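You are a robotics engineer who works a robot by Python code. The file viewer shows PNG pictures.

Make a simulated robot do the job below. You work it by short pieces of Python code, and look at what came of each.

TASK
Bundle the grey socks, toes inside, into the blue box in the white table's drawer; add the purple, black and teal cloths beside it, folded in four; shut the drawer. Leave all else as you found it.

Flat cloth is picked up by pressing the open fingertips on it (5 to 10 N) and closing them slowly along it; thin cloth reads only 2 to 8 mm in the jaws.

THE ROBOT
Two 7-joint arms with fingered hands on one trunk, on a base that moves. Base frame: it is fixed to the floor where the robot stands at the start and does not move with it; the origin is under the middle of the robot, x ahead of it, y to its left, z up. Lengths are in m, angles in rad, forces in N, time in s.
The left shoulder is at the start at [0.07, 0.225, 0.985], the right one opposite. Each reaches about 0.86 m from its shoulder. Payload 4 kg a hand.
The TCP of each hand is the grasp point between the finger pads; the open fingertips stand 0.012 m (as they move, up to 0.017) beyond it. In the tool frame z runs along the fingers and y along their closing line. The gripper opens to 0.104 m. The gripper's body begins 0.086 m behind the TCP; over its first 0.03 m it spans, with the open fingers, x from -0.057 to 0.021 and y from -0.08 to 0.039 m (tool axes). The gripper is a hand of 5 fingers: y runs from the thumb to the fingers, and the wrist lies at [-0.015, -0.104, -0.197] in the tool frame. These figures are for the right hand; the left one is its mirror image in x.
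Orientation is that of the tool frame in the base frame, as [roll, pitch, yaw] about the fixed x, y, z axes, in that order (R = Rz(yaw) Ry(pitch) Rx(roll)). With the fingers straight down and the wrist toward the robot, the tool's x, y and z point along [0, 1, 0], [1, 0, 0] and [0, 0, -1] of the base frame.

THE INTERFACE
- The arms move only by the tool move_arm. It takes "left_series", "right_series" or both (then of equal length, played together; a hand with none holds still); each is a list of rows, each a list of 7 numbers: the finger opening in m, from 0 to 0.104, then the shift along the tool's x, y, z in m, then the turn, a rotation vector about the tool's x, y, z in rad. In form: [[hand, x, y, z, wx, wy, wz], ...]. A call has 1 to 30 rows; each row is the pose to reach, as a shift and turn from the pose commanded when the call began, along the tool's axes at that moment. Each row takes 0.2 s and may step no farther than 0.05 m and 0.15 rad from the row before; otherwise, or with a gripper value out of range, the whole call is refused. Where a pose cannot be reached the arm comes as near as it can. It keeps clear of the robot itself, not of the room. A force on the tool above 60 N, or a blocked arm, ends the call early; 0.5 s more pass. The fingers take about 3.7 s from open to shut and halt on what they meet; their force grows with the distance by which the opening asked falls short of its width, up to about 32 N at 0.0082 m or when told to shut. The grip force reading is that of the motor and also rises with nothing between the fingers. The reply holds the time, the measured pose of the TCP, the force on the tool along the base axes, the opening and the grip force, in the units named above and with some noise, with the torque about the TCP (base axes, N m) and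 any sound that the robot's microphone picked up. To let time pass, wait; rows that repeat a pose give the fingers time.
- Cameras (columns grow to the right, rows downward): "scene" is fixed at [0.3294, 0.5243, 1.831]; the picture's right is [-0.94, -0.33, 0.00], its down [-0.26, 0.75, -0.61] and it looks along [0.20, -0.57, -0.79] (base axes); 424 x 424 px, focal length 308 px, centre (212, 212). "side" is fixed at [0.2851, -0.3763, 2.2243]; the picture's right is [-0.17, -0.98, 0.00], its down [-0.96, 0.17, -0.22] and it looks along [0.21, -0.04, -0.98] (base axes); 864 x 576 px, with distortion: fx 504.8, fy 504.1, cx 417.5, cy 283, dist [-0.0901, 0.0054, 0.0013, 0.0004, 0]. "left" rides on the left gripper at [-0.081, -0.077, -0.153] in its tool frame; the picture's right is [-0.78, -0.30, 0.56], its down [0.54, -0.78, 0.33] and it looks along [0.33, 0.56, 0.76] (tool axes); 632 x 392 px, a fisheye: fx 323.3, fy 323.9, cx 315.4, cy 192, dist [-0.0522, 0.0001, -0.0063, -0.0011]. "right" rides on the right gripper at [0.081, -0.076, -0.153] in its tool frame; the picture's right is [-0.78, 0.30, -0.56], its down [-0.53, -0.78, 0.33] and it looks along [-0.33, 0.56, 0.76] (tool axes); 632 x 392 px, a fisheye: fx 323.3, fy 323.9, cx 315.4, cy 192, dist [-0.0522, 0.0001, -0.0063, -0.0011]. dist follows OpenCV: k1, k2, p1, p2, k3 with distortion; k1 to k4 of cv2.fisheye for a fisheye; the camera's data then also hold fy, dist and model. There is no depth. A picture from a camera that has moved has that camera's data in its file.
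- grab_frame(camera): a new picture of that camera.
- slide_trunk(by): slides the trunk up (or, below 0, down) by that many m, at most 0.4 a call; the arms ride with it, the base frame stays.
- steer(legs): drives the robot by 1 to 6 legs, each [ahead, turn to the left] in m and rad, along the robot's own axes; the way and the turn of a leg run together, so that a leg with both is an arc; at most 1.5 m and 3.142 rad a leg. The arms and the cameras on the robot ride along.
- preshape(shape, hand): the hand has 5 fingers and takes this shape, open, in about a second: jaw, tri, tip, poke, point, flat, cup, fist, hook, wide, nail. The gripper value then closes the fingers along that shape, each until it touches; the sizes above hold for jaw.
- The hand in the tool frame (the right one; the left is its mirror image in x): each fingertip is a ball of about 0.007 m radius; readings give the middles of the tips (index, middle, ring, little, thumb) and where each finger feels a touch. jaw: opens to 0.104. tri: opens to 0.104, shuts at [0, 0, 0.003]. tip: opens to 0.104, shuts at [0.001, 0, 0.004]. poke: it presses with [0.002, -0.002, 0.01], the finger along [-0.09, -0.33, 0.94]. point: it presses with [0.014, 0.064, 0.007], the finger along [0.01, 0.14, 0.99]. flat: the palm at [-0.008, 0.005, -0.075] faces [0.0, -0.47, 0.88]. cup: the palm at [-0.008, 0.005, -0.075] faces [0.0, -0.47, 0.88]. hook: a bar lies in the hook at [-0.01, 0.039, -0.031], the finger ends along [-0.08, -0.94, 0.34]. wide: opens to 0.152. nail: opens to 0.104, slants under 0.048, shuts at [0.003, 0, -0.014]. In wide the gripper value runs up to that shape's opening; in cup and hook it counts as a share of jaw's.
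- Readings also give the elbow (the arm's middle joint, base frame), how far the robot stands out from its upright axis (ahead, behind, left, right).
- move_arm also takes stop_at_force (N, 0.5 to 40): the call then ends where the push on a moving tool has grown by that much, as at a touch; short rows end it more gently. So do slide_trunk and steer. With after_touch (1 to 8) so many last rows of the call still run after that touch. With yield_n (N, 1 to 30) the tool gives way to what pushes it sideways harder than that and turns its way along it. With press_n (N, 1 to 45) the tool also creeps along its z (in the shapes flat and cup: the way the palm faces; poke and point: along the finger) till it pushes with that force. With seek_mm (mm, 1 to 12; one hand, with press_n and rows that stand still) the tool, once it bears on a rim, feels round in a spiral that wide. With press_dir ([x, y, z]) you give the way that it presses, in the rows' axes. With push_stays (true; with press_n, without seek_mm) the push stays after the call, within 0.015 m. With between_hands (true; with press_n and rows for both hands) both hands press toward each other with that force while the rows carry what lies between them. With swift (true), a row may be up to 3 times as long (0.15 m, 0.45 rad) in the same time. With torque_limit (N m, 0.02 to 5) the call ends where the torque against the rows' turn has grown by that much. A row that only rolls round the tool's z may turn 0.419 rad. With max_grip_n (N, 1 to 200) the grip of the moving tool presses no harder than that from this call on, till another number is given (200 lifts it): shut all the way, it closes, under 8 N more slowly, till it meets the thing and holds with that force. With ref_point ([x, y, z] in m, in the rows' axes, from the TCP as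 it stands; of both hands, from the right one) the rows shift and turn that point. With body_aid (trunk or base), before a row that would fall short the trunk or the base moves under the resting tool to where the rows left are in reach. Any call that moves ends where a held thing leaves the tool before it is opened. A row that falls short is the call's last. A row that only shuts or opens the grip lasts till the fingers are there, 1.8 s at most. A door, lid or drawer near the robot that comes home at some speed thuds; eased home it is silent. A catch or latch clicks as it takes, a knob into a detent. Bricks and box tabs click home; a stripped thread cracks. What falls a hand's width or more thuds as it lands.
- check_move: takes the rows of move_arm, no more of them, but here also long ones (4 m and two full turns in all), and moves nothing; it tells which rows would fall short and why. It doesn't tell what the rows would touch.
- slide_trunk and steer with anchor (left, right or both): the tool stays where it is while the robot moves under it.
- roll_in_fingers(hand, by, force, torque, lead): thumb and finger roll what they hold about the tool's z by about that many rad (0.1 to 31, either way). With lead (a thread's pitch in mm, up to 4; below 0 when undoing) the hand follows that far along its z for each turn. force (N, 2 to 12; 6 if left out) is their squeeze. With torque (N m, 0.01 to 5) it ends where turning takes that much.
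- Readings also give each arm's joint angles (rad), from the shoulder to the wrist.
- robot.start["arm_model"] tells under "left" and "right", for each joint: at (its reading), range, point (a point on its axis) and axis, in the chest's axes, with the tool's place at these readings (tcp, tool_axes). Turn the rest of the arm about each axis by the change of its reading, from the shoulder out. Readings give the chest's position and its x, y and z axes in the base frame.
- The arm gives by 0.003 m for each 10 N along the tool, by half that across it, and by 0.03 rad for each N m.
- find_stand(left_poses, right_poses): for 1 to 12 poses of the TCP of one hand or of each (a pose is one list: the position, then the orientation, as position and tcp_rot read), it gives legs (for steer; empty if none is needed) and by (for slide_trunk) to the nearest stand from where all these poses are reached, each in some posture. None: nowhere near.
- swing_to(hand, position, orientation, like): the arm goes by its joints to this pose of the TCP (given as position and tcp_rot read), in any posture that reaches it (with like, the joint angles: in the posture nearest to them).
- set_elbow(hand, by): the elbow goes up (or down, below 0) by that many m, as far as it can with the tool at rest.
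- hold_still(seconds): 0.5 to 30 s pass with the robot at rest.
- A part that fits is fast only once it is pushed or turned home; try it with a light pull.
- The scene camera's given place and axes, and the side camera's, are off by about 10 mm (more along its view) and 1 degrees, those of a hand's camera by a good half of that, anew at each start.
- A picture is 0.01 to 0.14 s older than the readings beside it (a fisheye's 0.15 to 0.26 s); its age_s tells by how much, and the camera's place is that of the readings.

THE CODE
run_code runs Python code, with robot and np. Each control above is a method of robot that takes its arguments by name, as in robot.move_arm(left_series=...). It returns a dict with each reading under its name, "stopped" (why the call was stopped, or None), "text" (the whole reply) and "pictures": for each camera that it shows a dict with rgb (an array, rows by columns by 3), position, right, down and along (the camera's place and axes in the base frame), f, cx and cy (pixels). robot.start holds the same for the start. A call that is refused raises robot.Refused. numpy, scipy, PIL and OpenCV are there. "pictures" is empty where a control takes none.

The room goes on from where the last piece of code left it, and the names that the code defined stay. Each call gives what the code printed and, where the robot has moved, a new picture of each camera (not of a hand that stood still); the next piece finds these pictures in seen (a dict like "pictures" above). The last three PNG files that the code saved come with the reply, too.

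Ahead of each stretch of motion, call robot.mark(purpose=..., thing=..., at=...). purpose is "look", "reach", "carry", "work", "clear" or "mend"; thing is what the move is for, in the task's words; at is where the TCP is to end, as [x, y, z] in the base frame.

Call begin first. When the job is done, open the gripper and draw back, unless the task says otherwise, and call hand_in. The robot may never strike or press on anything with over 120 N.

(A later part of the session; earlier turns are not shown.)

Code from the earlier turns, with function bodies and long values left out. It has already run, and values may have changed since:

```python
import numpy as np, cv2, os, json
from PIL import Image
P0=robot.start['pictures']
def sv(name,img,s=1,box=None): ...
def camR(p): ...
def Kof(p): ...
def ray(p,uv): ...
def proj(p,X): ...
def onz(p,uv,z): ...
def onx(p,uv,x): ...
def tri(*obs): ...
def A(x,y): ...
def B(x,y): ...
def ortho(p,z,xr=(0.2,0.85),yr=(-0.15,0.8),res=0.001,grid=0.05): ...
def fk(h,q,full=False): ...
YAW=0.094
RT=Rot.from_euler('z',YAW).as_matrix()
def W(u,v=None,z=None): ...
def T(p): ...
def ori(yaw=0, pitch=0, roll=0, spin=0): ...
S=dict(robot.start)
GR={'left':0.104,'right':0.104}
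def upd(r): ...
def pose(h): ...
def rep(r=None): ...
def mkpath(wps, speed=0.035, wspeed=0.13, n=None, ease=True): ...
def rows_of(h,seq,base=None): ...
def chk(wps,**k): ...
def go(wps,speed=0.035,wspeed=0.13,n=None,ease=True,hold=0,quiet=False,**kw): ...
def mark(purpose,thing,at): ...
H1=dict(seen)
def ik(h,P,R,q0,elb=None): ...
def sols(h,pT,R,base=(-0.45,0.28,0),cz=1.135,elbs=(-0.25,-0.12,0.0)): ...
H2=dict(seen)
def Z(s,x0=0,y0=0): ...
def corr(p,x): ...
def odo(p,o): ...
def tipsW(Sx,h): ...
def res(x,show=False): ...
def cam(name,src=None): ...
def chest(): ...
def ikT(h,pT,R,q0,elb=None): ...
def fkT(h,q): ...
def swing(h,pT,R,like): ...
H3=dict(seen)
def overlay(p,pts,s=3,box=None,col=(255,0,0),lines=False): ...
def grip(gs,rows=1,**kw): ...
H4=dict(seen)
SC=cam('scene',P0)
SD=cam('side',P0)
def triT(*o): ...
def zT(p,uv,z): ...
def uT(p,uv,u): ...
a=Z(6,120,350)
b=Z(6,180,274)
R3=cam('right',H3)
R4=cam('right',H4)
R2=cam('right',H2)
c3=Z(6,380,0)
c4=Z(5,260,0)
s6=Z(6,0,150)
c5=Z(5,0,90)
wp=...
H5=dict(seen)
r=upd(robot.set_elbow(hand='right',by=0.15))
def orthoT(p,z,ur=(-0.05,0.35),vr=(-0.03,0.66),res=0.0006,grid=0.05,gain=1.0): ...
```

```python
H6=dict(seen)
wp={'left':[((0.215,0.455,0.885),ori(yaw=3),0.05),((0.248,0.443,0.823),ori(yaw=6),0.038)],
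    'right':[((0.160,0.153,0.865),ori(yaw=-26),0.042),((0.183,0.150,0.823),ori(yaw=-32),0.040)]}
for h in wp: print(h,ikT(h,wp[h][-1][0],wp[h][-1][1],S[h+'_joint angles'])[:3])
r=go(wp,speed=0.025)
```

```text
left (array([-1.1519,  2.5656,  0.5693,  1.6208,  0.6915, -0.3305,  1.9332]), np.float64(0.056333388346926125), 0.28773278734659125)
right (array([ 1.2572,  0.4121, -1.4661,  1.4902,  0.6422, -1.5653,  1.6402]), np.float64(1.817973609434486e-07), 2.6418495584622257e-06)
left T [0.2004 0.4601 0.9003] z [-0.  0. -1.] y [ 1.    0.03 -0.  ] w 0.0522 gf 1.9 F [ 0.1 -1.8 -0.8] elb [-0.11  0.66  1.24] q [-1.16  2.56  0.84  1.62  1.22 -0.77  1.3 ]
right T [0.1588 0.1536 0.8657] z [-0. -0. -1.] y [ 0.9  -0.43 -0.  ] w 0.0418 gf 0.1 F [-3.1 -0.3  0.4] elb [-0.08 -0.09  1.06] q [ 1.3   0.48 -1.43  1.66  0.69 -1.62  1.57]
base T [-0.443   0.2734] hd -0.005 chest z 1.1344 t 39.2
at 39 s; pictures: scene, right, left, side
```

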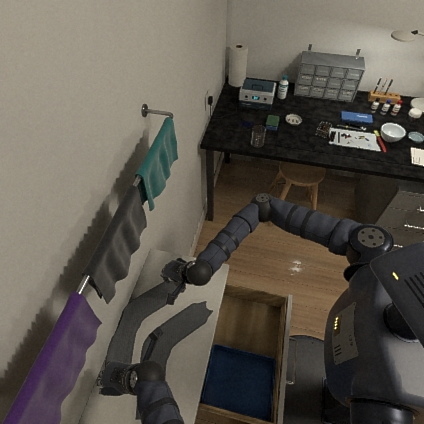

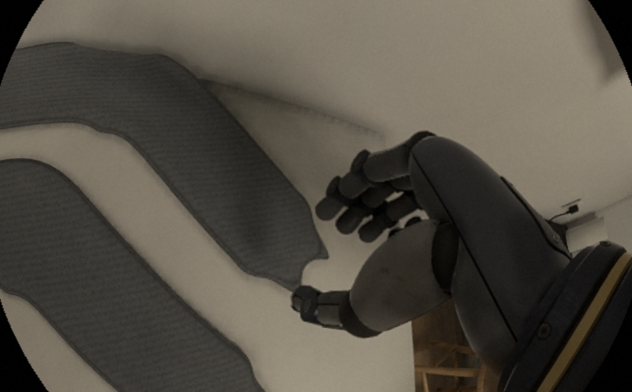

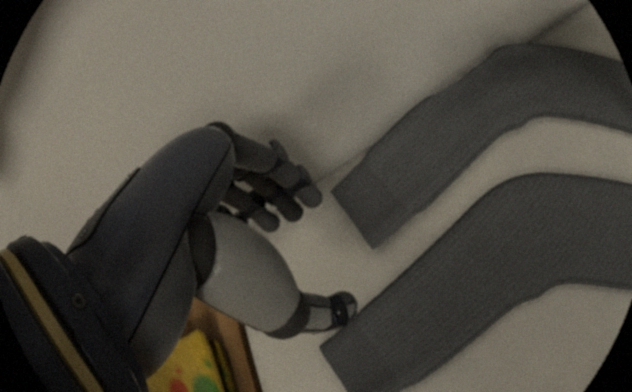

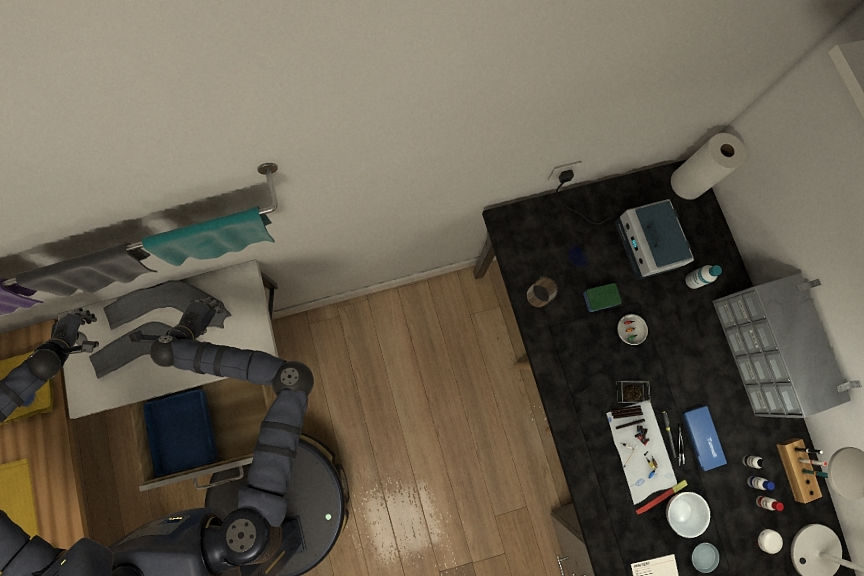

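```python
print(r['text'][:300]); print([k for k in r if k not in robot.start])
q0=np.array(S['left_joint angles'])
for tgt,e in (((0.215,0.455,0.885),-0.03),((0.215,0.455,0.885),0.06),((0.15,0.5,0.92),0.0)):
    q1,ep,er,el=ikT('left',tgt,ori(yaw=3),[1.3,0.48,-1.43,1.66,0.69,-1.2,1.57],e)
    print(q1,ep,er,el)
    for a in np.linspace(0,1,7):
        p,R,pts=fkT('left',q0+(q1-q0)*a);print(np.round(p,3),np.round(pts[5],2),np.round(pts[3],2))
```

```text
t: 39.2
left_position: [0.6013, 0.4769, 0.9003]
left_tcp_rot: [-3.14, -0.003, 1.693]
left_wrist_force: [0.3, -1.8, -0.8]
left_wrist_torque: [0.07, -0.16, 0.11]
left_gripper_width: 0.0522
left_finger_force: 1.9
left_shape: jaw
left_fingertips: [[-0.0062, 0.0314, 0.0044], [0.0107, 0.0313, 0.0046], [0.
['left hand out of reach, approached as far as the arm can', "left joints allow a turn about the tool's z of", "right joints allow a turn about the tool's z of"]
[ 1.4576  0.6809 -1.5628  1.5408  0.9306 -1.1412  1.0613] 9.225148903990566e-08 4.476253517846183e-06 [ 0.3371  0.4171 -0.03  ]
[0.2  0.46 0.9 ] [0.1  0.47 1.1 ] [-0.11  0.66  1.24]
[0.187 0.739 1.004] [0.07 0.67 1.18] [-0.22  0.75  1.28]
[0.084 0.903 0.994] [-0.02  0.81  1.17] [-0.32  0.8   1.24]
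[0.036 0.909 0.886] [-0.05  0.85  1.08] [-0.35  0.83  1.15]
[0.085 0.783 0.801] [-0.    0.78  1.01] [-0.31  0.81  1.06]
[0.164 0.604 0.808] [0.08 0.63 1.01] [-0.2   0.76  1.04]
[0.215 0.455 0.885] [0.11 0.46 1.08] [-0.11  0.69  1.1 ]
[ 1.8198  0.6006 -2.113   1.5409  1.1403 -0.8659  1.2538] 1.7424992973538667e-07 6.316151205986877e-06 [0.3456 0.3972 0.0597]
[0.2  0.46 0.9 ] [0.1  0.47 1.1 ] [-0.11  0.66  1.24]
[0.177 0.759 1.002] [0.06 0.69 1.18] [-0.23  0.75  1.29]
[0.066 0.911 0.966] [-0.04  0.83  1.15] [-0.33  0.81  1.24]
[0.04  0.871 0.84 ] [-0.06  0.84  1.04] [-0.35  0.83  1.13]
[0.107 0.699 0.773] [0.01 0.74 0.97] [-0.28  0.8   1.06]
[0.17  0.525 0.803] [0.08 0.58 1.  ] [-0.17  0.75  1.08]
[0.215 0.455 0.885] [0.11 0.46 1.08] [-0.1   0.67  1.19]
[ 1.5749  0.9187 -1.6296  1.8433  0.9878 -1.1842  1.112 ] 9.506190049691956e-08 3.725039462068726e-06 [ 0.2859  0.4751 -0.0001]
[0.2  0.46 0.9 ] [0.1  0.47 1.1 ] [-0.11  0.66  1.24]
[0.183 0.714 1.005] [0.06 0.65 1.18] [-0.21  0.74  1.29]
[0.087 0.865 1.013] [-0.02  0.77  1.19] [-0.32  0.79  1.27]
[0.034 0.876 0.932] [-0.06  0.81  1.13] [-0.36  0.82  1.19]
[0.064 0.771 0.863] [-0.03  0.76  1.07] [-0.33  0.82  1.11]
[0.119 0.619 0.866] [0.02 0.64 1.07] [-0.24  0.8   1.08]
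[0.15 0.5  0.92] [0.04 0.51 1.12] [-0.16  0.75  1.13]
at 39 s; pictures: none, as the robot has not moved
```

```python
def simswing(h,qa,qb,n=7):
    for a in np.linspace(0,1,n):
        p,R,pts=fkT(h,qa+(qb-qa)*a);print('   ',np.round(p,3),'wr',np.round(pts[5],2),'el',np.round(pts[3],2),'z',np.round(RT.T@R[:,2],2))
for tgt,e in (((-0.02,0.55,0.97),0.03),((0.0,0.62,0.96),0.03),((0.02,0.58,0.95),0.05)):
    qa,ep,er,el=ikT('left',tgt,ori(yaw=0),[-0.5,1.8,0.6,2.3,1.3,-1,1.0],e)
    print('A',qa,round(ep,4),el)
    qb,ep,er,el=ikT('left',(0.19,0.47,0.92),ori(yaw=3),[1.3,0.48,-1.43,1.66,0.69,-1.2,1.57],-0.03)
    print('B',qb,round(ep,4),el)
    simswing('left',qa,qb)
print('direct')
for tgt,e in (((0.02,0.55,0.96),-0.02),((-0.03,0.5,0.96),-0.02),((-0.03,0.5,0.96),-0.08)):
    qb,ep,er,el=ikT('left',tgt,ori(yaw=0),[1.0,1.2,-1.0,2.2,1.0,-1.3,1.2],e)
    print('B',qb,round(ep,4),el);simswing('left',q0,qb)
```

```text
A [-1.0319  1.7408  1.137   2.4324  1.1323 -1.247   1.1134] 0.0 [0.1375 0.547  0.0309]
B [ 1.4402  0.7669 -1.4417  1.6714  0.939  -1.2554  1.0292] 0.0 [ 0.3194  0.4396 -0.03  ]
    [-0.02  0.55  0.97] wr [-0.12  0.56  1.17] el [-0.3   0.82  1.17] z [ 0. -0. -1.]
    [-0.001  0.631  0.963] wr [-0.11  0.63  1.16] el [-0.35  0.83  1.14] z [ 0.02 -0.06 -1.  ]
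    [0.014 0.665 0.932] wr [-0.09  0.67  1.13] el [-0.36  0.82  1.09] z [ 0.03 -0.19 -0.98]
    [0.046 0.642 0.894] wr [-0.06  0.67  1.09] el [-0.33  0.81  1.04] z [ 0.01 -0.31 -0.95]
    [0.093 0.576 0.875] wr [-0.    0.63  1.07] el [-0.26  0.78  1.01] z [-0.04 -0.36 -0.93]
    [0.141 0.505 0.884] wr [0.05 0.55 1.08] el [-0.19  0.75  1.03] z [-0.07 -0.25 -0.96]
    [0.19 0.47 0.92] wr [0.08 0.48 1.12] el [-0.12  0.71  1.1 ] z [ 0. -0. -1.]
A [-0.0616  1.6585  0.0998  2.2822  1.1935 -1.0768  0.8487] 0.0 [0.0916 0.5533 0.0299]
B [ 1.4402  0.7669 -1.4417  1.6714  0.939  -1.2554  1.0292] 0.0 [ 0.3194  0.4396 -0.03  ]
    [-0.    0.62  0.96] wr [-0.1   0.63  1.16] el [-0.35  0.82  1.16] z [-0.  0. -1.]
    [0.021 0.637 0.939] wr [-0.09  0.66  1.13] el [-0.35  0.83  1.12] z [ 0.01 -0.12 -0.99]
    [0.049 0.625 0.914] wr [-0.06  0.66  1.11] el [-0.32  0.82  1.07] z [-0.   -0.22 -0.98]
    [0.082 0.59  0.895] wr [-0.02  0.64  1.09] el [-0.28  0.8   1.05] z [-0.03 -0.27 -0.96]
    [0.118 0.544 0.888] wr [0.02 0.59 1.08] el [-0.22  0.78  1.04] z [-0.05 -0.25 -0.97]
    [0.154 0.5   0.896] wr [0.06 0.54 1.09] el [-0.17  0.75  1.06] z [-0.05 -0.16 -0.99]
    [0.19 0.47 0.92] wr [0.08 0.48 1.12] el [-0.12  0.71  1.1 ] z [ 0. -0. -1.]
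A [-0.7947  1.7919  0.7708  2.2745  1.1157 -1.0573  1.0395] 0.0 [0.1413 0.5437 0.0502]
B [ 1.4402  0.7669 -1.4417  1.6714  0.939  -1.2554  1.0292] 0.0 [ 0.3194  0.4396 -0.03  ]
    [0.02 0.58 0.95] wr [-0.08  0.59  1.15] el [-0.3   0.81  1.18] z [ 0. -0. -1.]
    [0.027 0.659 0.942] wr [-0.08  0.66  1.14] el [-0.35  0.83  1.15] z [ 0.02 -0.06 -1.  ]
    [0.035 0.683 0.91 ] wr [-0.07  0.69  1.11] el [-0.35  0.82  1.09] z [ 0.03 -0.18 -0.98]
    [0.063 0.652 0.877] wr [-0.04  0.68  1.07] el [-0.32  0.81  1.04] z [ 0.01 -0.29 -0.96]
    [0.105 0.585 0.864] wr [0.01 0.63 1.06] el [-0.26  0.79  1.02] z [-0.04 -0.32 -0.95]
    [0.148 0.513 0.879] wr [0.05 0.56 1.08] el [-0.18  0.75  1.04] z [-0.06 -0.23 -0.97]
    [0.19 0.47 0.92] wr [0.08 0.48 1.12] el [-0.12  0.71  1.1 ] z [ 0. -0. -1.]
direct
B [ 1.2996  1.3092 -1.1858  2.3016  1.061  -1.3493  1.0097] 0.0 [ 0.1713  0.5388 -0.0202]
    [0.2  0.46 0.9 ] wr [0.1  0.47 1.1 ] el [-0.11  0.66  1.24] z [-0.  0. -1.]
    [0.177 0.65  0.993] wr [0.06 0.6  1.18] el [-0.2   0.72  1.3 ] z [ 0.07  0.21 -0.97]
    [0.099 0.773 1.029] wr [-0.01  0.69  1.21] el [-0.29  0.77  1.3 ] z [ 0.04  0.25 -0.97]
    [0.03  0.805 1.001] wr [-0.07  0.73  1.19] el [-0.36  0.81  1.25] z [ 0.01  0.15 -0.99]
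    [0.008 0.755 0.956] wr [-0.09  0.71  1.15] el [-0.38  0.82  1.18] z [-0.01  0.   -1.  ]
    [0.017 0.654 0.94 ] wr [-0.08  0.65  1.14] el [-0.34  0.83  1.12] z [-0.03 -0.07 -1.  ]
    [0.02 0.55 0.96] wr [-0.08  0.56  1.16] el [-0.27  0.81  1.11] z [ 0. -0. -1.]
B [ 1.357   1.2355 -1.236   2.4985  1.0232 -1.4963  1.2413] 0.0 [ 0.1947  0.5303 -0.0202]
    [0.2  0.46 0.9 ] wr [0.1  0.47 1.1 ] el [-0.11  0.66  1.24] z [-0.  0. -1.]
    [0.167 0.65  0.988] wr [0.05 0.59 1.17] el [-0.2   0.73  1.3 ] z [ 0.06  0.2  -0.98]
    [0.081 0.762 1.013] wr [-0.02  0.68  1.19] el [-0.3   0.78  1.29] z [ 0.02  0.22 -0.98]
    [0.012 0.775 0.979] wr [-0.08  0.71  1.17] el [-0.36  0.81  1.24] z [-0.02  0.09 -1.  ]
    [-0.011  0.704  0.94 ] wr [-0.1   0.67  1.14] el [-0.37  0.83  1.17] z [-0.04 -0.06 -1.  ]
    [-0.014  0.595  0.936] wr [-0.11  0.6   1.14] el [-0.32  0.82  1.11] z [-0.05 -0.11 -0.99]
    [-0.03  0.5   0.96] wr [-0.13  0.51  1.16] el [-0.25  0.8   1.11] z [ 0. -0. -1.]
B [ 0.9302  1.1294 -0.7585  2.4985  0.9719 -1.6658  1.1322] 0.0 [ 0.2015  0.5174 -0.0799]
    [0.2  0.46 0.9 ] wr [0.1  0.47 1.1 ] el [-0.11  0.66  1.24] z [-0.  0. -1.]
    [0.166 0.634 0.973] wr [0.05 0.58 1.16] el [-0.19  0.73  1.28] z [ 0.03  0.19 -0.98]
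    [0.088 0.738 0.996] wr [-0.01  0.66  1.18] el [-0.28  0.78  1.28] z [-0.01  0.22 -0.98]
    [0.02  0.756 0.971] wr [-0.06  0.69  1.17] el [-0.34  0.81  1.22] z [-0.06  0.13 -0.99]
    [-0.011  0.7    0.938] wr [-0.09  0.66  1.14] el [-0.35  0.83  1.15] z [-0.08  0.01 -1.  ]
    [-0.018  0.601  0.933] wr [-0.11  0.59  1.14] el [-0.32  0.82  1.08] z [-0.08 -0.05 -1.  ]
    [-0.03  0.5   0.96] wr [-0.13  0.51  1.16] el [-0.24  0.79  1.05] z [ 0. -0. -1.]
at 39 s; pictures: none, as the robot has not moved
```

```python
def rep(r=None):
    if r is not None and r.get('stopped'): print('STOPPED:',r['stopped'])
    for h in ('left','right'):
        p,R=pose(h)
        print(h,'T',T(p),'z',np.round(RT.T@R[:,2],2),'y',np.round(RT.T@R[:,1],2),'w',S[h+'_gripper_width'],'gf',S[h+'_finger_force'],'F',np.round(np.array(S[h+'_wrist_force'])@RT,1),'elb',np.round(T(S[h+'_elbow']),2),'q',np.round(S[h+'_joint angles'],2))
    b=S['robot x, y, heading']; print('base T',T([b[0],b[1],0])[:2],'hd',round(b[2]-YAW,3),'chest z',S['chest position'][2],'t',S['t'])
    if r is not None:
        for l in r['text'].split('\n'):
            k=l.split(':')[0]
            if k not in robot.start and 'joints allow' not in k and 'mean force' not in k: print('  |',l)
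mark('mend','left arm posture, to reach the grey socks',(0.19,0.47,0.92))
r=go({'left':[((0.0,0.62,0.96),ori())]})
qa=np.array(S['left_joint angles']);qb=np.array([1.4402,0.7669,-1.4417,1.6714,0.939,-1.2554,1.0292])
simswing('left',qa,qb)
pp=np.array([fkT('left',qa+(qb-qa)*a)[0] for a in np.linspace(0,1,15)])
if pp[:,2].min()>0.865 and pp[:,1].max()<0.72:
    r=swing('left',(0.19,0.47,0.92),ori(yaw=3),qb)
```

```text
left T [-0.0009  0.6201  0.9583] z [ 0.01 -0.01 -1.  ] y [1.   0.   0.01] w 0.0366 gf 0.0 F [0.1 1.5 0.4] elb [-0.35  0.83  1.14] q [-0.4   1.57  0.48  2.29  1.17 -1.15  0.82]
right T [0.1582 0.1533 0.8654] z [-0. -0. -1.] y [ 0.9  -0.43 -0.  ] w 0.0418 gf 0.0 F [-1.8 -1.1 -0.1] elb [-0.08 -0.09  1.06] q [ 1.3   0.48 -1.43  1.66  0.69 -1.62  1.57]
base T [-0.443   0.2734] hd -0.005 chest z 1.1339 t 41.7
    [-0.001  0.62   0.958] wr [-0.11  0.64  1.16] el [-0.35  0.83  1.14] z [ 0.   -0.01 -1.  ]
    [0.016 0.643 0.935] wr [-0.09  0.67  1.13] el [-0.36  0.82  1.09] z [ 0.   -0.13 -0.99]
    [0.042 0.632 0.907] wr [-0.06  0.67  1.1 ] el [-0.33  0.81  1.05] z [-0.01 -0.24 -0.97]
    [0.076 0.593 0.886] wr [-0.02  0.65  1.08] el [-0.29  0.8   1.02] z [-0.03 -0.31 -0.95]
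    [0.114 0.54  0.88 ] wr [0.02 0.6  1.08] el [-0.23  0.77  1.02] z [-0.06 -0.3  -0.95]
    [0.151 0.493 0.89 ] wr [0.06 0.54 1.09] el [-0.17  0.74  1.05] z [-0.06 -0.19 -0.98]
    [0.19  0.47  0.919] wr [0.09 0.48 1.12] el [-0.12  0.71  1.1 ] z [-0. -0. -1.]
left T [0.1906 0.4699 0.9201] z [-0.  0. -1.] y [ 1.    0.05 -0.  ] w 0.0366 gf 0.1 F [-0.1 -0.6  0.1] elb [-0.12  0.71  1.1 ] q [ 1.45  0.76 -1.45  1.67  0.94 -1.26  1.03]
right T [0.1585 0.1534 0.8651] z [-0. -0. -1.] y [ 0.9  -0.43 -0.  ] w 0.0418 gf 0.0 F [-0.9 -1.2  0.9] elb [-0.08 -0.09  1.06] q [ 1.31  0.48 -1.44  1.66  0.7  -1.61  1.58]
base T [-0.443   0.2734] hd -0.005 chest z 1.1336 t 45.6
at 46 s; pictures: scene, left, side
```

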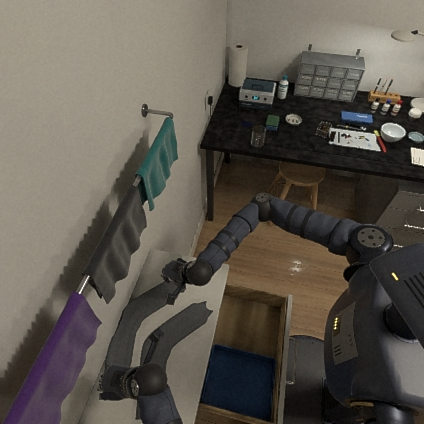

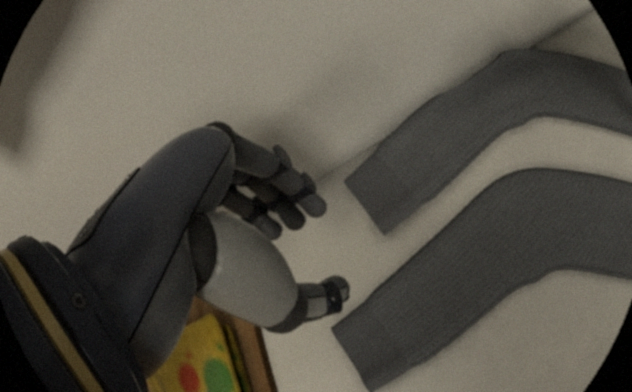

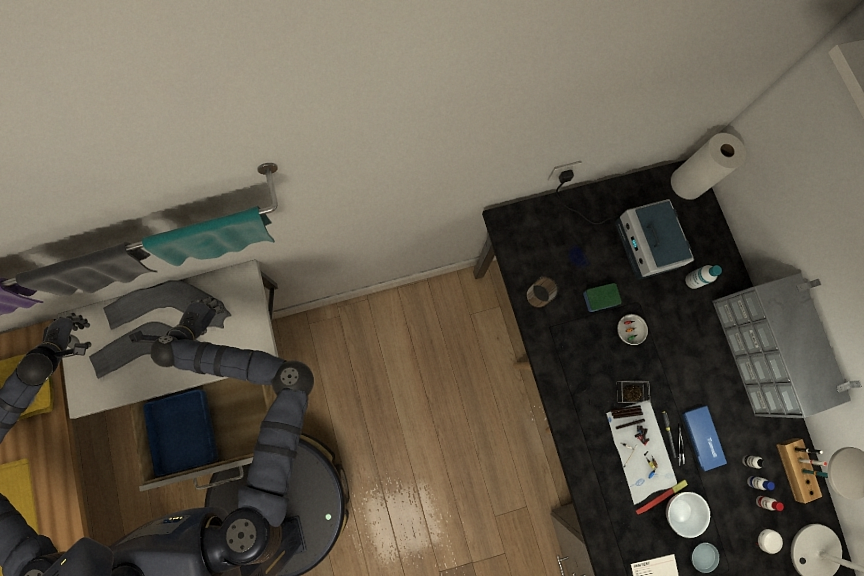

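```python
def short(r): return bool(r.get('stopped')) or any('out of reach' in k for k in r)
def pre(out):
    ok=True
    for h,s in out.items():
        q=np.array(S[h+'_joint angles']);c,Rc=chest();worst=(0,0)
        for P,R,g in s[::2]+[s[-1]]:
            q,ep,er,el=ik(h,Rc.T@(P-c),Rc.T@R,q)
            if ep>0.002 or er>0.02: ok=False;print('PRE',h,'short at',T(P),round(ep,3),round(er,3),np.round(q,2));break
    return ok
def go(wps,speed=0.035,wspeed=0.13,n=None,ease=True,hold=0,quiet=False,force=False,**kw):
    out=mkpath(wps,speed,wspeed,n,ease)
    if not pre(out) and not force: raise RuntimeError('not in reach; nothing moved')
    for h in out: out[h]+= [out[h][-1]]*hold
    N=len(next(iter(out.values())));base={h:pose(h) for h in out}
    nc=int(np.ceil(N/30));edges=np.round(np.linspace(0,N,nc+1)).astype(int)
    for a,b in zip(edges[:-1],edges[1:]):
        r=upd(robot.move_arm(**{h+'_series':rows_of(h,s[a:b],base[h]) for h,s in out.items()},**kw))
        for h,s in out.items(): GR[h]=s[b-1][2];base[h]=s[b-1][:2]
        if short(r): break
    if not quiet or short(r): rep(r)
    return r
def press(hands,n=6,rows=6,**kw):
    r=upd(robot.move_arm(**{h+'_series':[[GR[h],0,0,0,0,0,0]]*rows for h in hands},press_n=n,**kw));rep(r);return r
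def pinch(hands,n=6,rows=10,to=0.0,**kw):
    r=upd(robot.move_arm(**{h+'_series':[[float(g),0,0,0,0,0,0] for g in list(np.linspace(GR[h],to,rows+1)[1:])+[to]] for h in hands},press_n=n,**kw))
    for h in hands: GR[h]=to
    rep(r);return r
mark('reach','grey socks',(0.248,0.443,0.812))
wp={'left':[((0.240,0.447,0.86),ori(yaw=5),0.038),((0.248,0.443,0.819),ori(yaw=6),0.038)],
    'right':[((0.178,0.151,0.84),ori(yaw=-31),0.040),((0.183,0.150,0.819),ori(yaw=-32),0.040)]}
r=go(wp,speed=0.022)
if not short(r): r=press(['left','right'],6,6)
```

```text
left T [0.2484 0.4428 0.8189] z [ 0.01 -0.   -1.  ] y [0.99 0.1  0.01] w 0.0366 gf 0.0 F [ 0.  -0.7 -0.4] elb [-0.09  0.65  1.06] q [ 1.31  0.55 -1.51  1.32  0.81 -1.07  1.07]
right T [0.1839 0.15   0.8194] z [-0.    0.01 -1.  ] y [ 0.85 -0.53 -0.01] w 0.0403 gf 0.0 F [-0.8  0.3  1.8] elb [-0.08 -0.07  1.04] q [ 1.25  0.41 -1.46  1.48  0.64 -1.56  1.64]
base T [-0.443   0.2734] hd -0.005 chest z 1.1337 t 47.5
left T [0.2489 0.4421 0.8123] z [ 0.01 -0.   -1.  ] y [0.99 0.1  0.01] w 0.037 gf 0.1 F [-0.5 -0.7  5.6] elb [-0.09  0.65  1.05] q [ 1.29  0.54 -1.51  1.31  0.79 -1.05  1.08]
right T [0.1828 0.1504 0.8134] z [ 0.    0.01 -1.  ] y [ 0.85 -0.53 -0.  ] w 0.0403 gf 0.1 F [ 0.3 -0.5  2.7] elb [-0.08 -0.07  1.03] q [ 1.24  0.41 -1.46  1.48  0.63 -1.55  1.64]
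base T [-0.443   0.2734] hd -0.005 chest z 1.1338 t 49.2
at 49 s; pictures: scene, right, left, side
```

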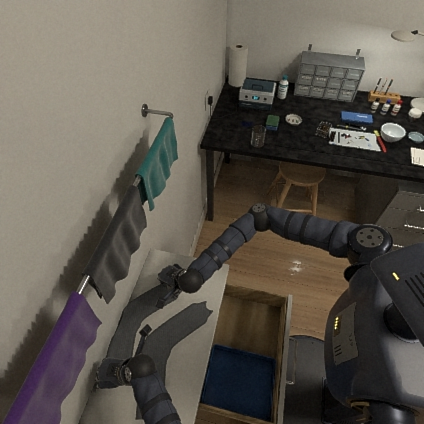

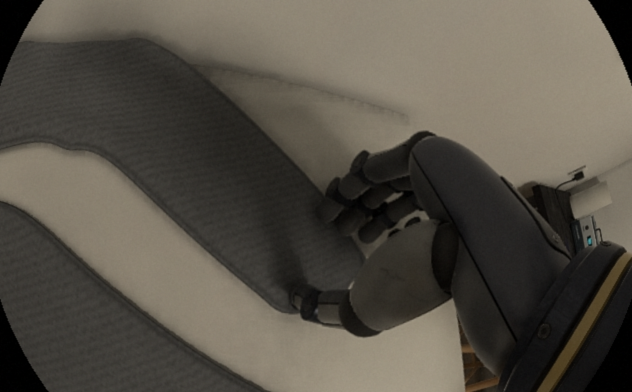

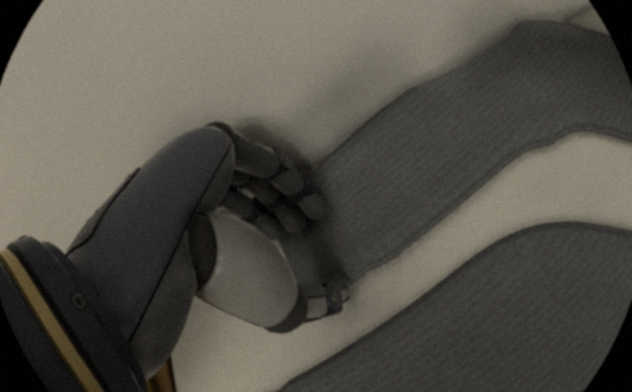

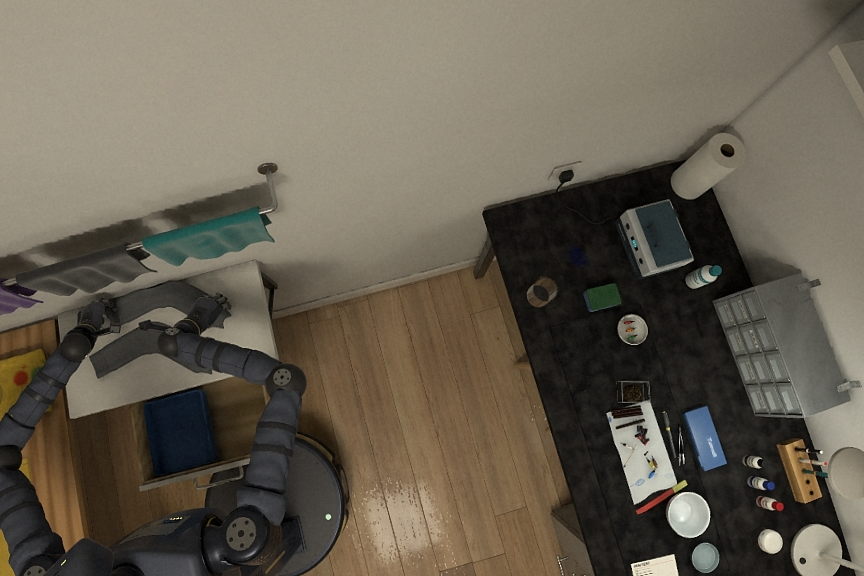

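```python
def pinch(hands,n=7,rows=10,to=0.0,wait=3,**kw):
    r=upd(robot.move_arm(**{h+'_series':[[float(g),0,0,0,0,0,0] for g in [GR[h]]*wait+list(np.linspace(GR[h],to,rows+1)[1:])+[to]] for h in hands},press_n=n,**kw))
    for h in hands: GR[h]=to
    rep(r);return r
r=pinch(['left','right'],7,10)
print(S['left_fingertips'],S['right_fingertips'])
```

```text
left T [0.2476 0.4424 0.8112] z [ 0.01 -0.   -1.  ] y [0.99 0.1  0.01] w 0.0044 gf 32.1 F [-0.3 -1.1  6.6] elb [-0.09  0.65  1.05] q [ 1.29  0.54 -1.5   1.31  0.79 -1.05  1.08]
right T [0.183  0.1513 0.812 ] z [ 0.01  0.01 -1.  ] y [ 0.85 -0.53  0.  ] w 0.0052 gf 32.4 F [-0.4  0.6  7.8] elb [-0.08 -0.07  1.03] q [ 1.23  0.41 -1.46  1.48  0.62 -1.54  1.64]
base T [-0.443   0.2734] hd -0.005 chest z 1.1338 t 54.5
[[-0.0104, 0.0094, 0.0031], [0.0105, 0.0088, 0.0028], [0.0274, 0.0058, -0.0011], [0.0428, 0.0084, -0.0125], [-0.0008, 0.0039, -0.0018]] [[0.0045, 0.0101, 0.0027], [-0.0105, 0.0115, 0.0025], [-0.0275, 0.0069, 0.0003], [-0.0438, 0.0093, -0.0115], [-0.0032, 0.0022, -0.0022]]
at 55 s; pictures: scene, right, left, side
```

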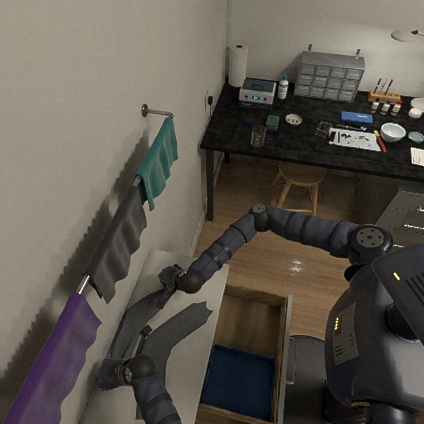

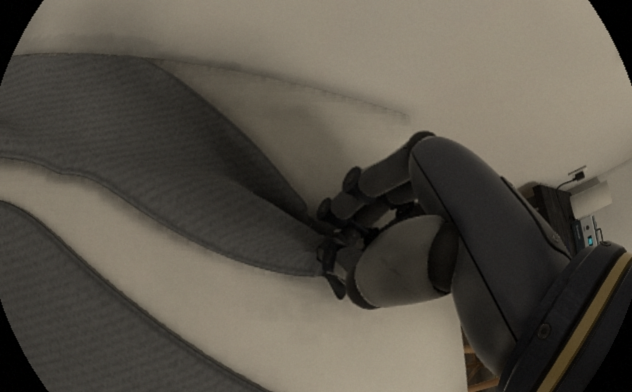

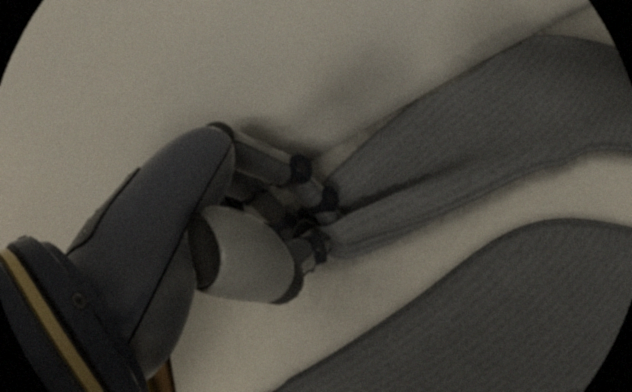

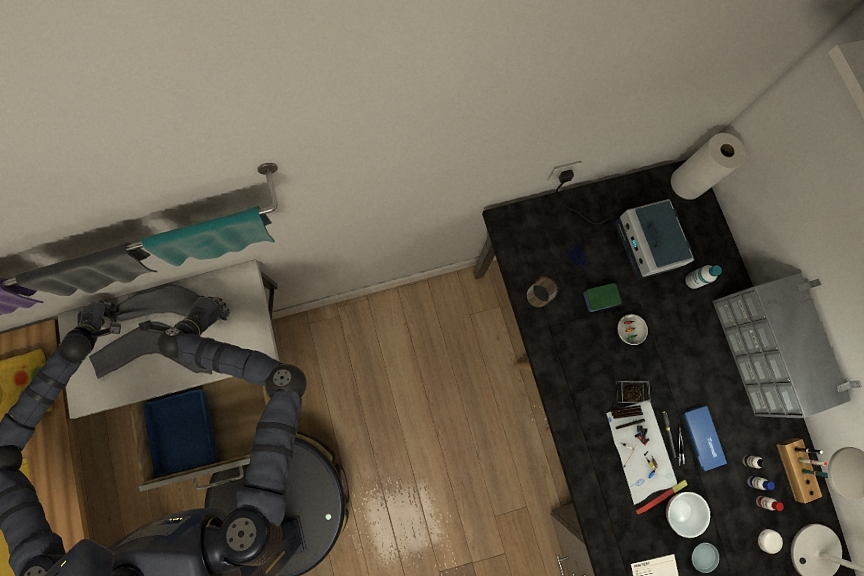

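```python
mark('carry','grey sock onto the other',(0.115,0.503,0.82))
wp={'left':[((0.235,0.447,0.865),ori(yaw=6)),((0.18,0.474,0.892),ori(yaw=8)),((0.145,0.490,0.885),ori(yaw=9))],
    'right':[((0.171,0.155,0.865),ori(yaw=-32)),((0.121,0.181,0.892),ori(yaw=-30)),((0.089,0.196,0.885),ori(yaw=-30))]}
r=go(wp,speed=0.014)
```

```text
left T [0.1457 0.4897 0.881 ] z [-0.01  0.   -1.  ] y [ 0.99  0.15 -0.01] w 0.0041 gf 32.2 F [-0.3 -1.3 -0.3] elb [-0.15  0.73  1.09] q [ 1.35  0.86 -1.45  1.84  0.83 -1.31  1.22]
right T [0.0897 0.196  0.8806] z [-0.01 -0.01 -1.  ] y [ 0.86 -0.5  -0.01] w 0.0044 gf 32.3 F [-0.2 -1.   0.6] elb [-0.08 -0.06  1.05] q [ 1.28  0.4  -1.41  1.84  0.7  -1.88  1.79]
base T [-0.443   0.2734] hd -0.005 chest z 1.134 t 58.1
at 58 s; pictures: scene, right, left, side
```

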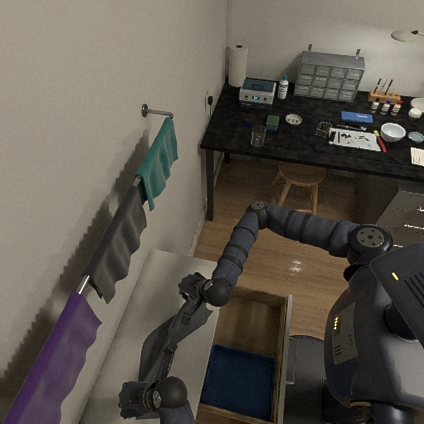

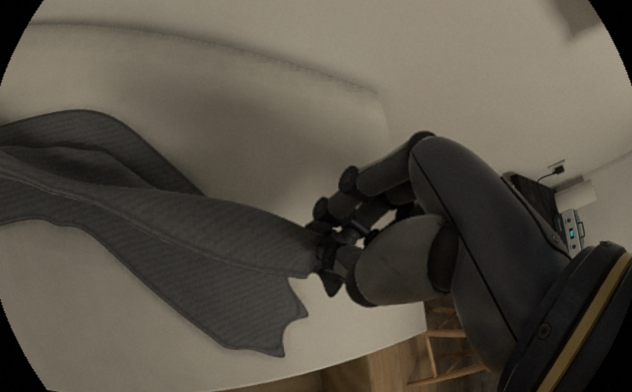

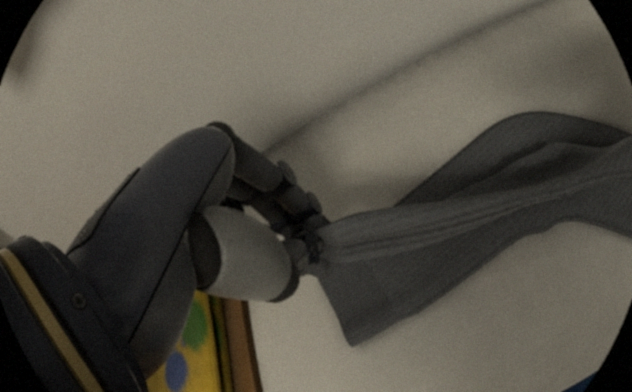

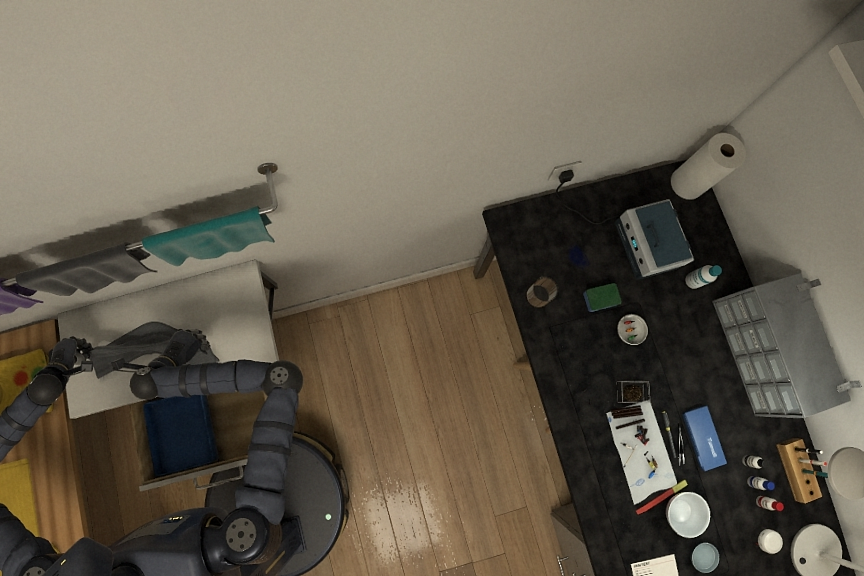

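```python
def br(p,g=1.5): return (255*(p['rgb']/255.)**(1/g)).astype(np.uint8)
def up(img,s,box=None):
    if box is not None: img=img[box[1]:box[3],box[0]:box[2]]
    return cv2.resize(np.ascontiguousarray(img),None,fx=s,fy=s,interpolation=cv2.INTER_CUBIC)
def panel(name,*ims,horiz=False):
    if horiz:
        h=max(i.shape[0] for i in ims);o=np.hstack([np.pad(i,((0,h-i.shape[0]),(0,4),(0,0))) for i in ims])
    else:
        w=max(i.shape[1] for i in ims);o=np.vstack([np.pad(i,((0,4),(0,w-i.shape[1]),(0,0))) for i in ims])
    Image.fromarray(o).save(name)
panel('a.png',up(br(seen['right']),2.5,(0,80,400,380)),up(br(seen['left']),2.5,(232,80,632,380)))
print(zT(cam('right'),[(283,356),(307,314),(82,110)],0.802),zT(cam('left'),[(353,346),(540,112)],0.802))
print(triT((cam('right'),(70,147)),(cam('left'),(556,143))))
```

```text
[[0.0186 0.1898 0.802 ]
 [0.0501 0.1621 0.802 ]
 [0.2105 0.3523 0.802 ]] [[0.0865 0.5219 0.802 ]
 [0.2009 0.3151 0.802 ]]
(array([0.1461, 0.3421, 0.8678]), [0.0003, 0.0003])
at 58 s; pictures: a.png
```

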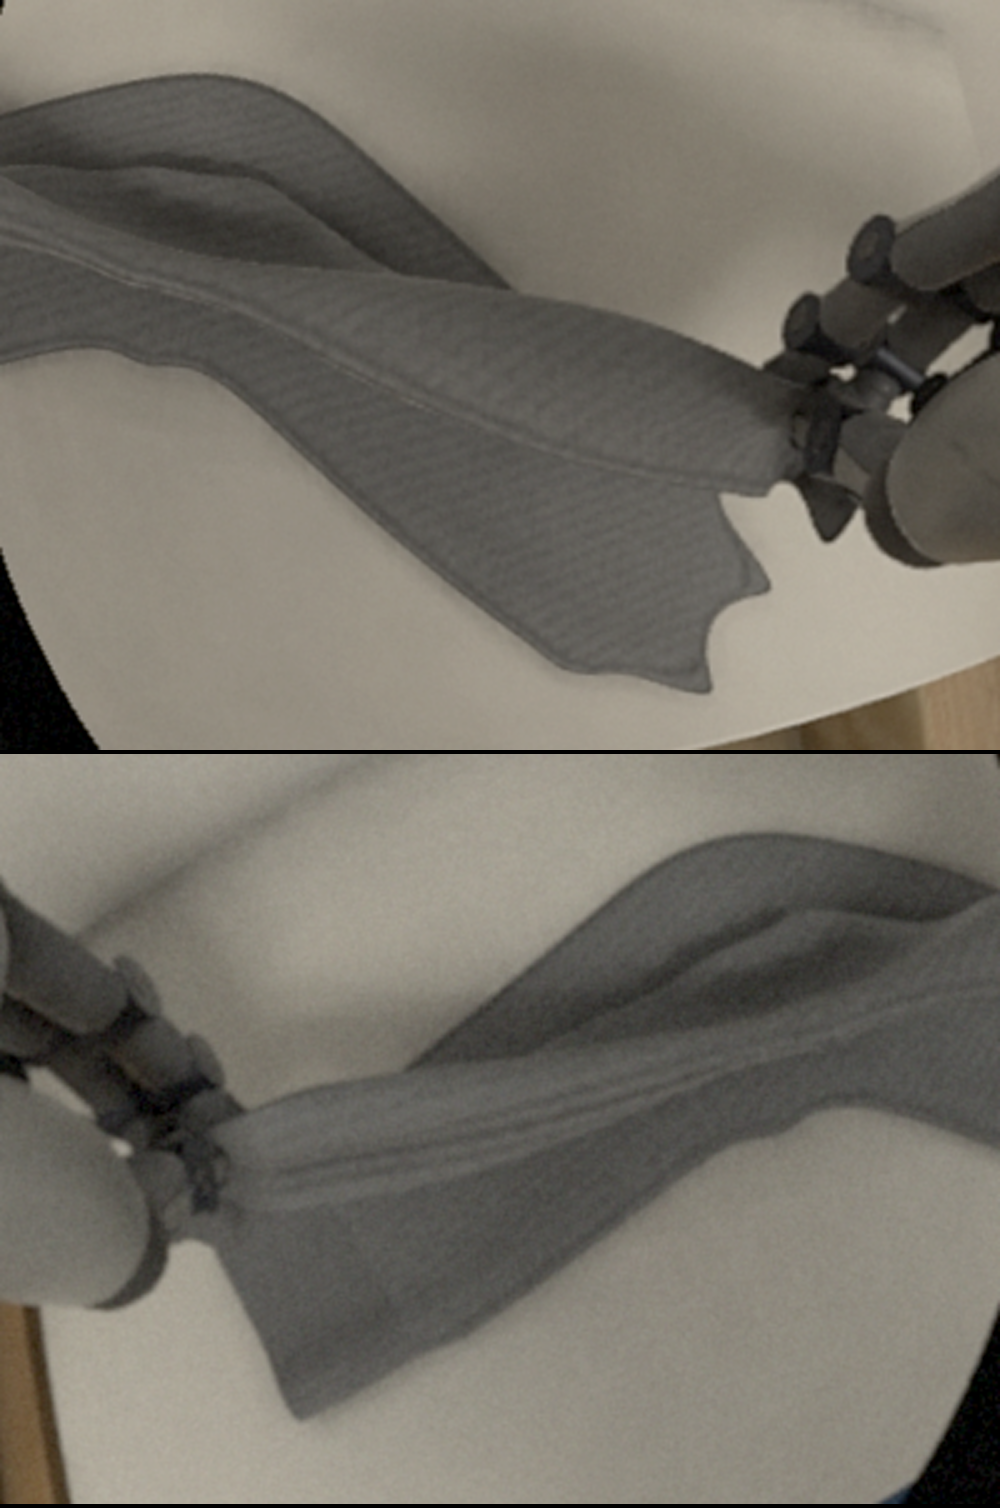

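```python
for z in (0.81,0.83,0.85):
    print(z,zT(cam('right'),[(10,146),(60,147),(106,151),(160,189)],z)[:,:2].round(3).tolist(),zT(cam('left'),[(440,200),(508,162),(552,143),(605,146)],z)[:,:2].round(3).tolist())
panel('a.png',up(br(seen['scene']),5,(110,270,230,424)),up(br(seen['side']),5,(70,300,230,400)),horiz=True)
```

```text
0.81 [[0.171, 0.413], [0.173, 0.363], [0.173, 0.323], [0.147, 0.279]] [[0.169, 0.423], [0.173, 0.364], [0.17, 0.324], [0.147, 0.28]]
0.83 [[0.161, 0.403], [0.163, 0.358], [0.163, 0.322], [0.14, 0.281]] [[0.162, 0.421], [0.165, 0.367], [0.162, 0.331], [0.141, 0.291]]
0.85 [[0.152, 0.394], [0.154, 0.353], [0.154, 0.321], [0.133, 0.284]] [[0.154, 0.419], [0.157, 0.371], [0.154, 0.338], [0.136, 0.302]]
at 58 s; pictures: a.png
```

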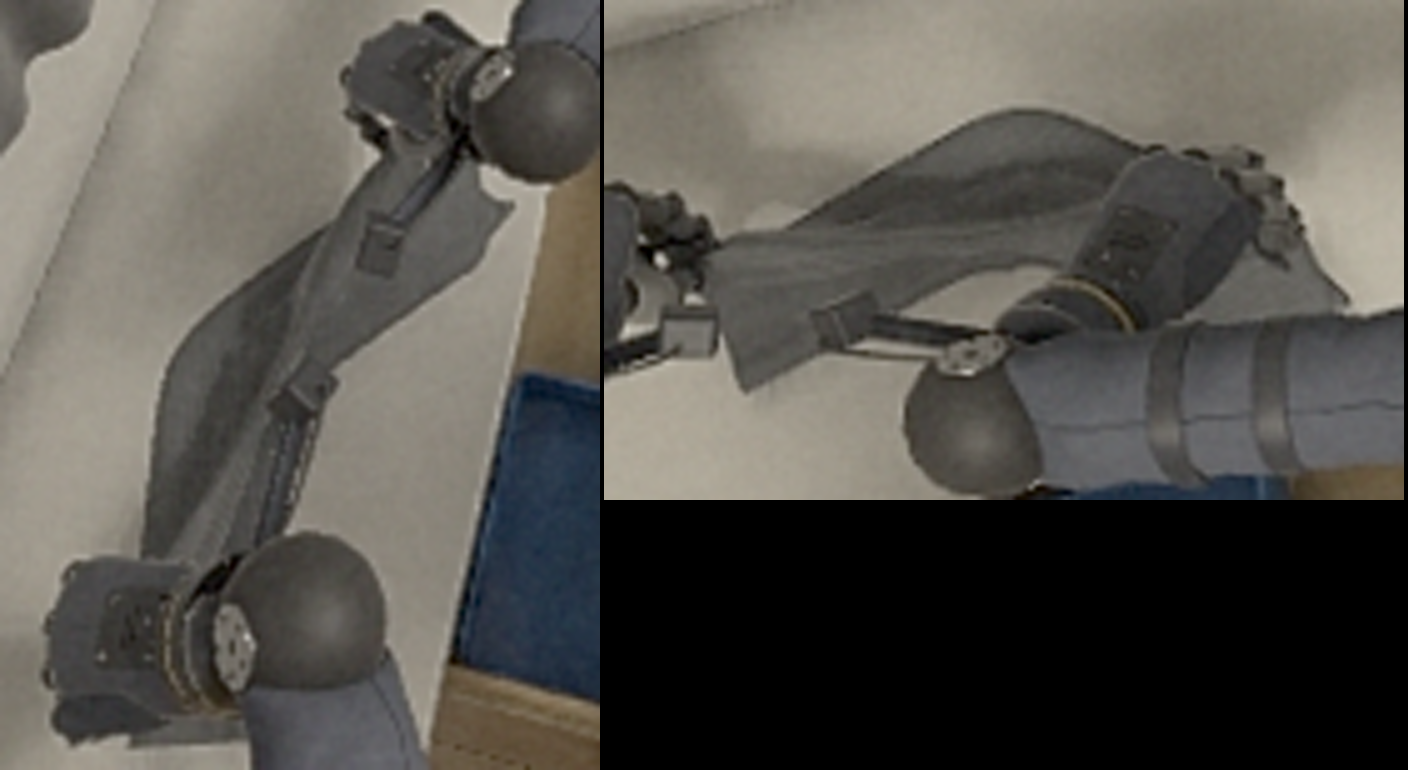

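```python
def both(du,dv,z,yl=9,yr=-30,g=None): return ((0.116+du,0.503+dv,z),ori(yaw=yl),g),((0.061+du,0.209+dv,z),ori(yaw=yr),g)
seq=[both(0.048,-0.006,0.912),both(0.078,0.0,0.905),both(0.062,0.0,0.875),both(0.025,0.0,0.845),both(0.0,0.0,0.822)]
r=go({'left':[s[0] for s in seq],'right':[s[1] for s in seq]},speed=0.012)
panel('a.png',up(br(seen['right']),2,(0,40,450,392)),up(br(seen['left']),2,(182,40,632,392)))
```

```text
left T [0.1158 0.5028 0.8218] z [-0.  0. -1.] y [0.99 0.16 0.  ] w 0.0041 gf 32.1 F [ 0.4 -1.2  1.9] elb [-0.17  0.75  1.06] q [ 1.23  0.93 -1.5   1.92  0.68 -1.23  1.32]
right T [0.0616 0.2083 0.8216] z [ 0.01 -0.   -1.  ] y [ 0.87 -0.5   0.01] w 0.0044 gf 32.7 F [-1.1 -0.6  0.7] elb [-0.08 -0.06  1.03] q [ 1.22  0.38 -1.55  1.88  0.63 -1.83  1.94]
base T [-0.443   0.2734] hd -0.005 chest z 1.134 t 63.8
at 64 s; pictures: scene, right, left, side, a.png
```

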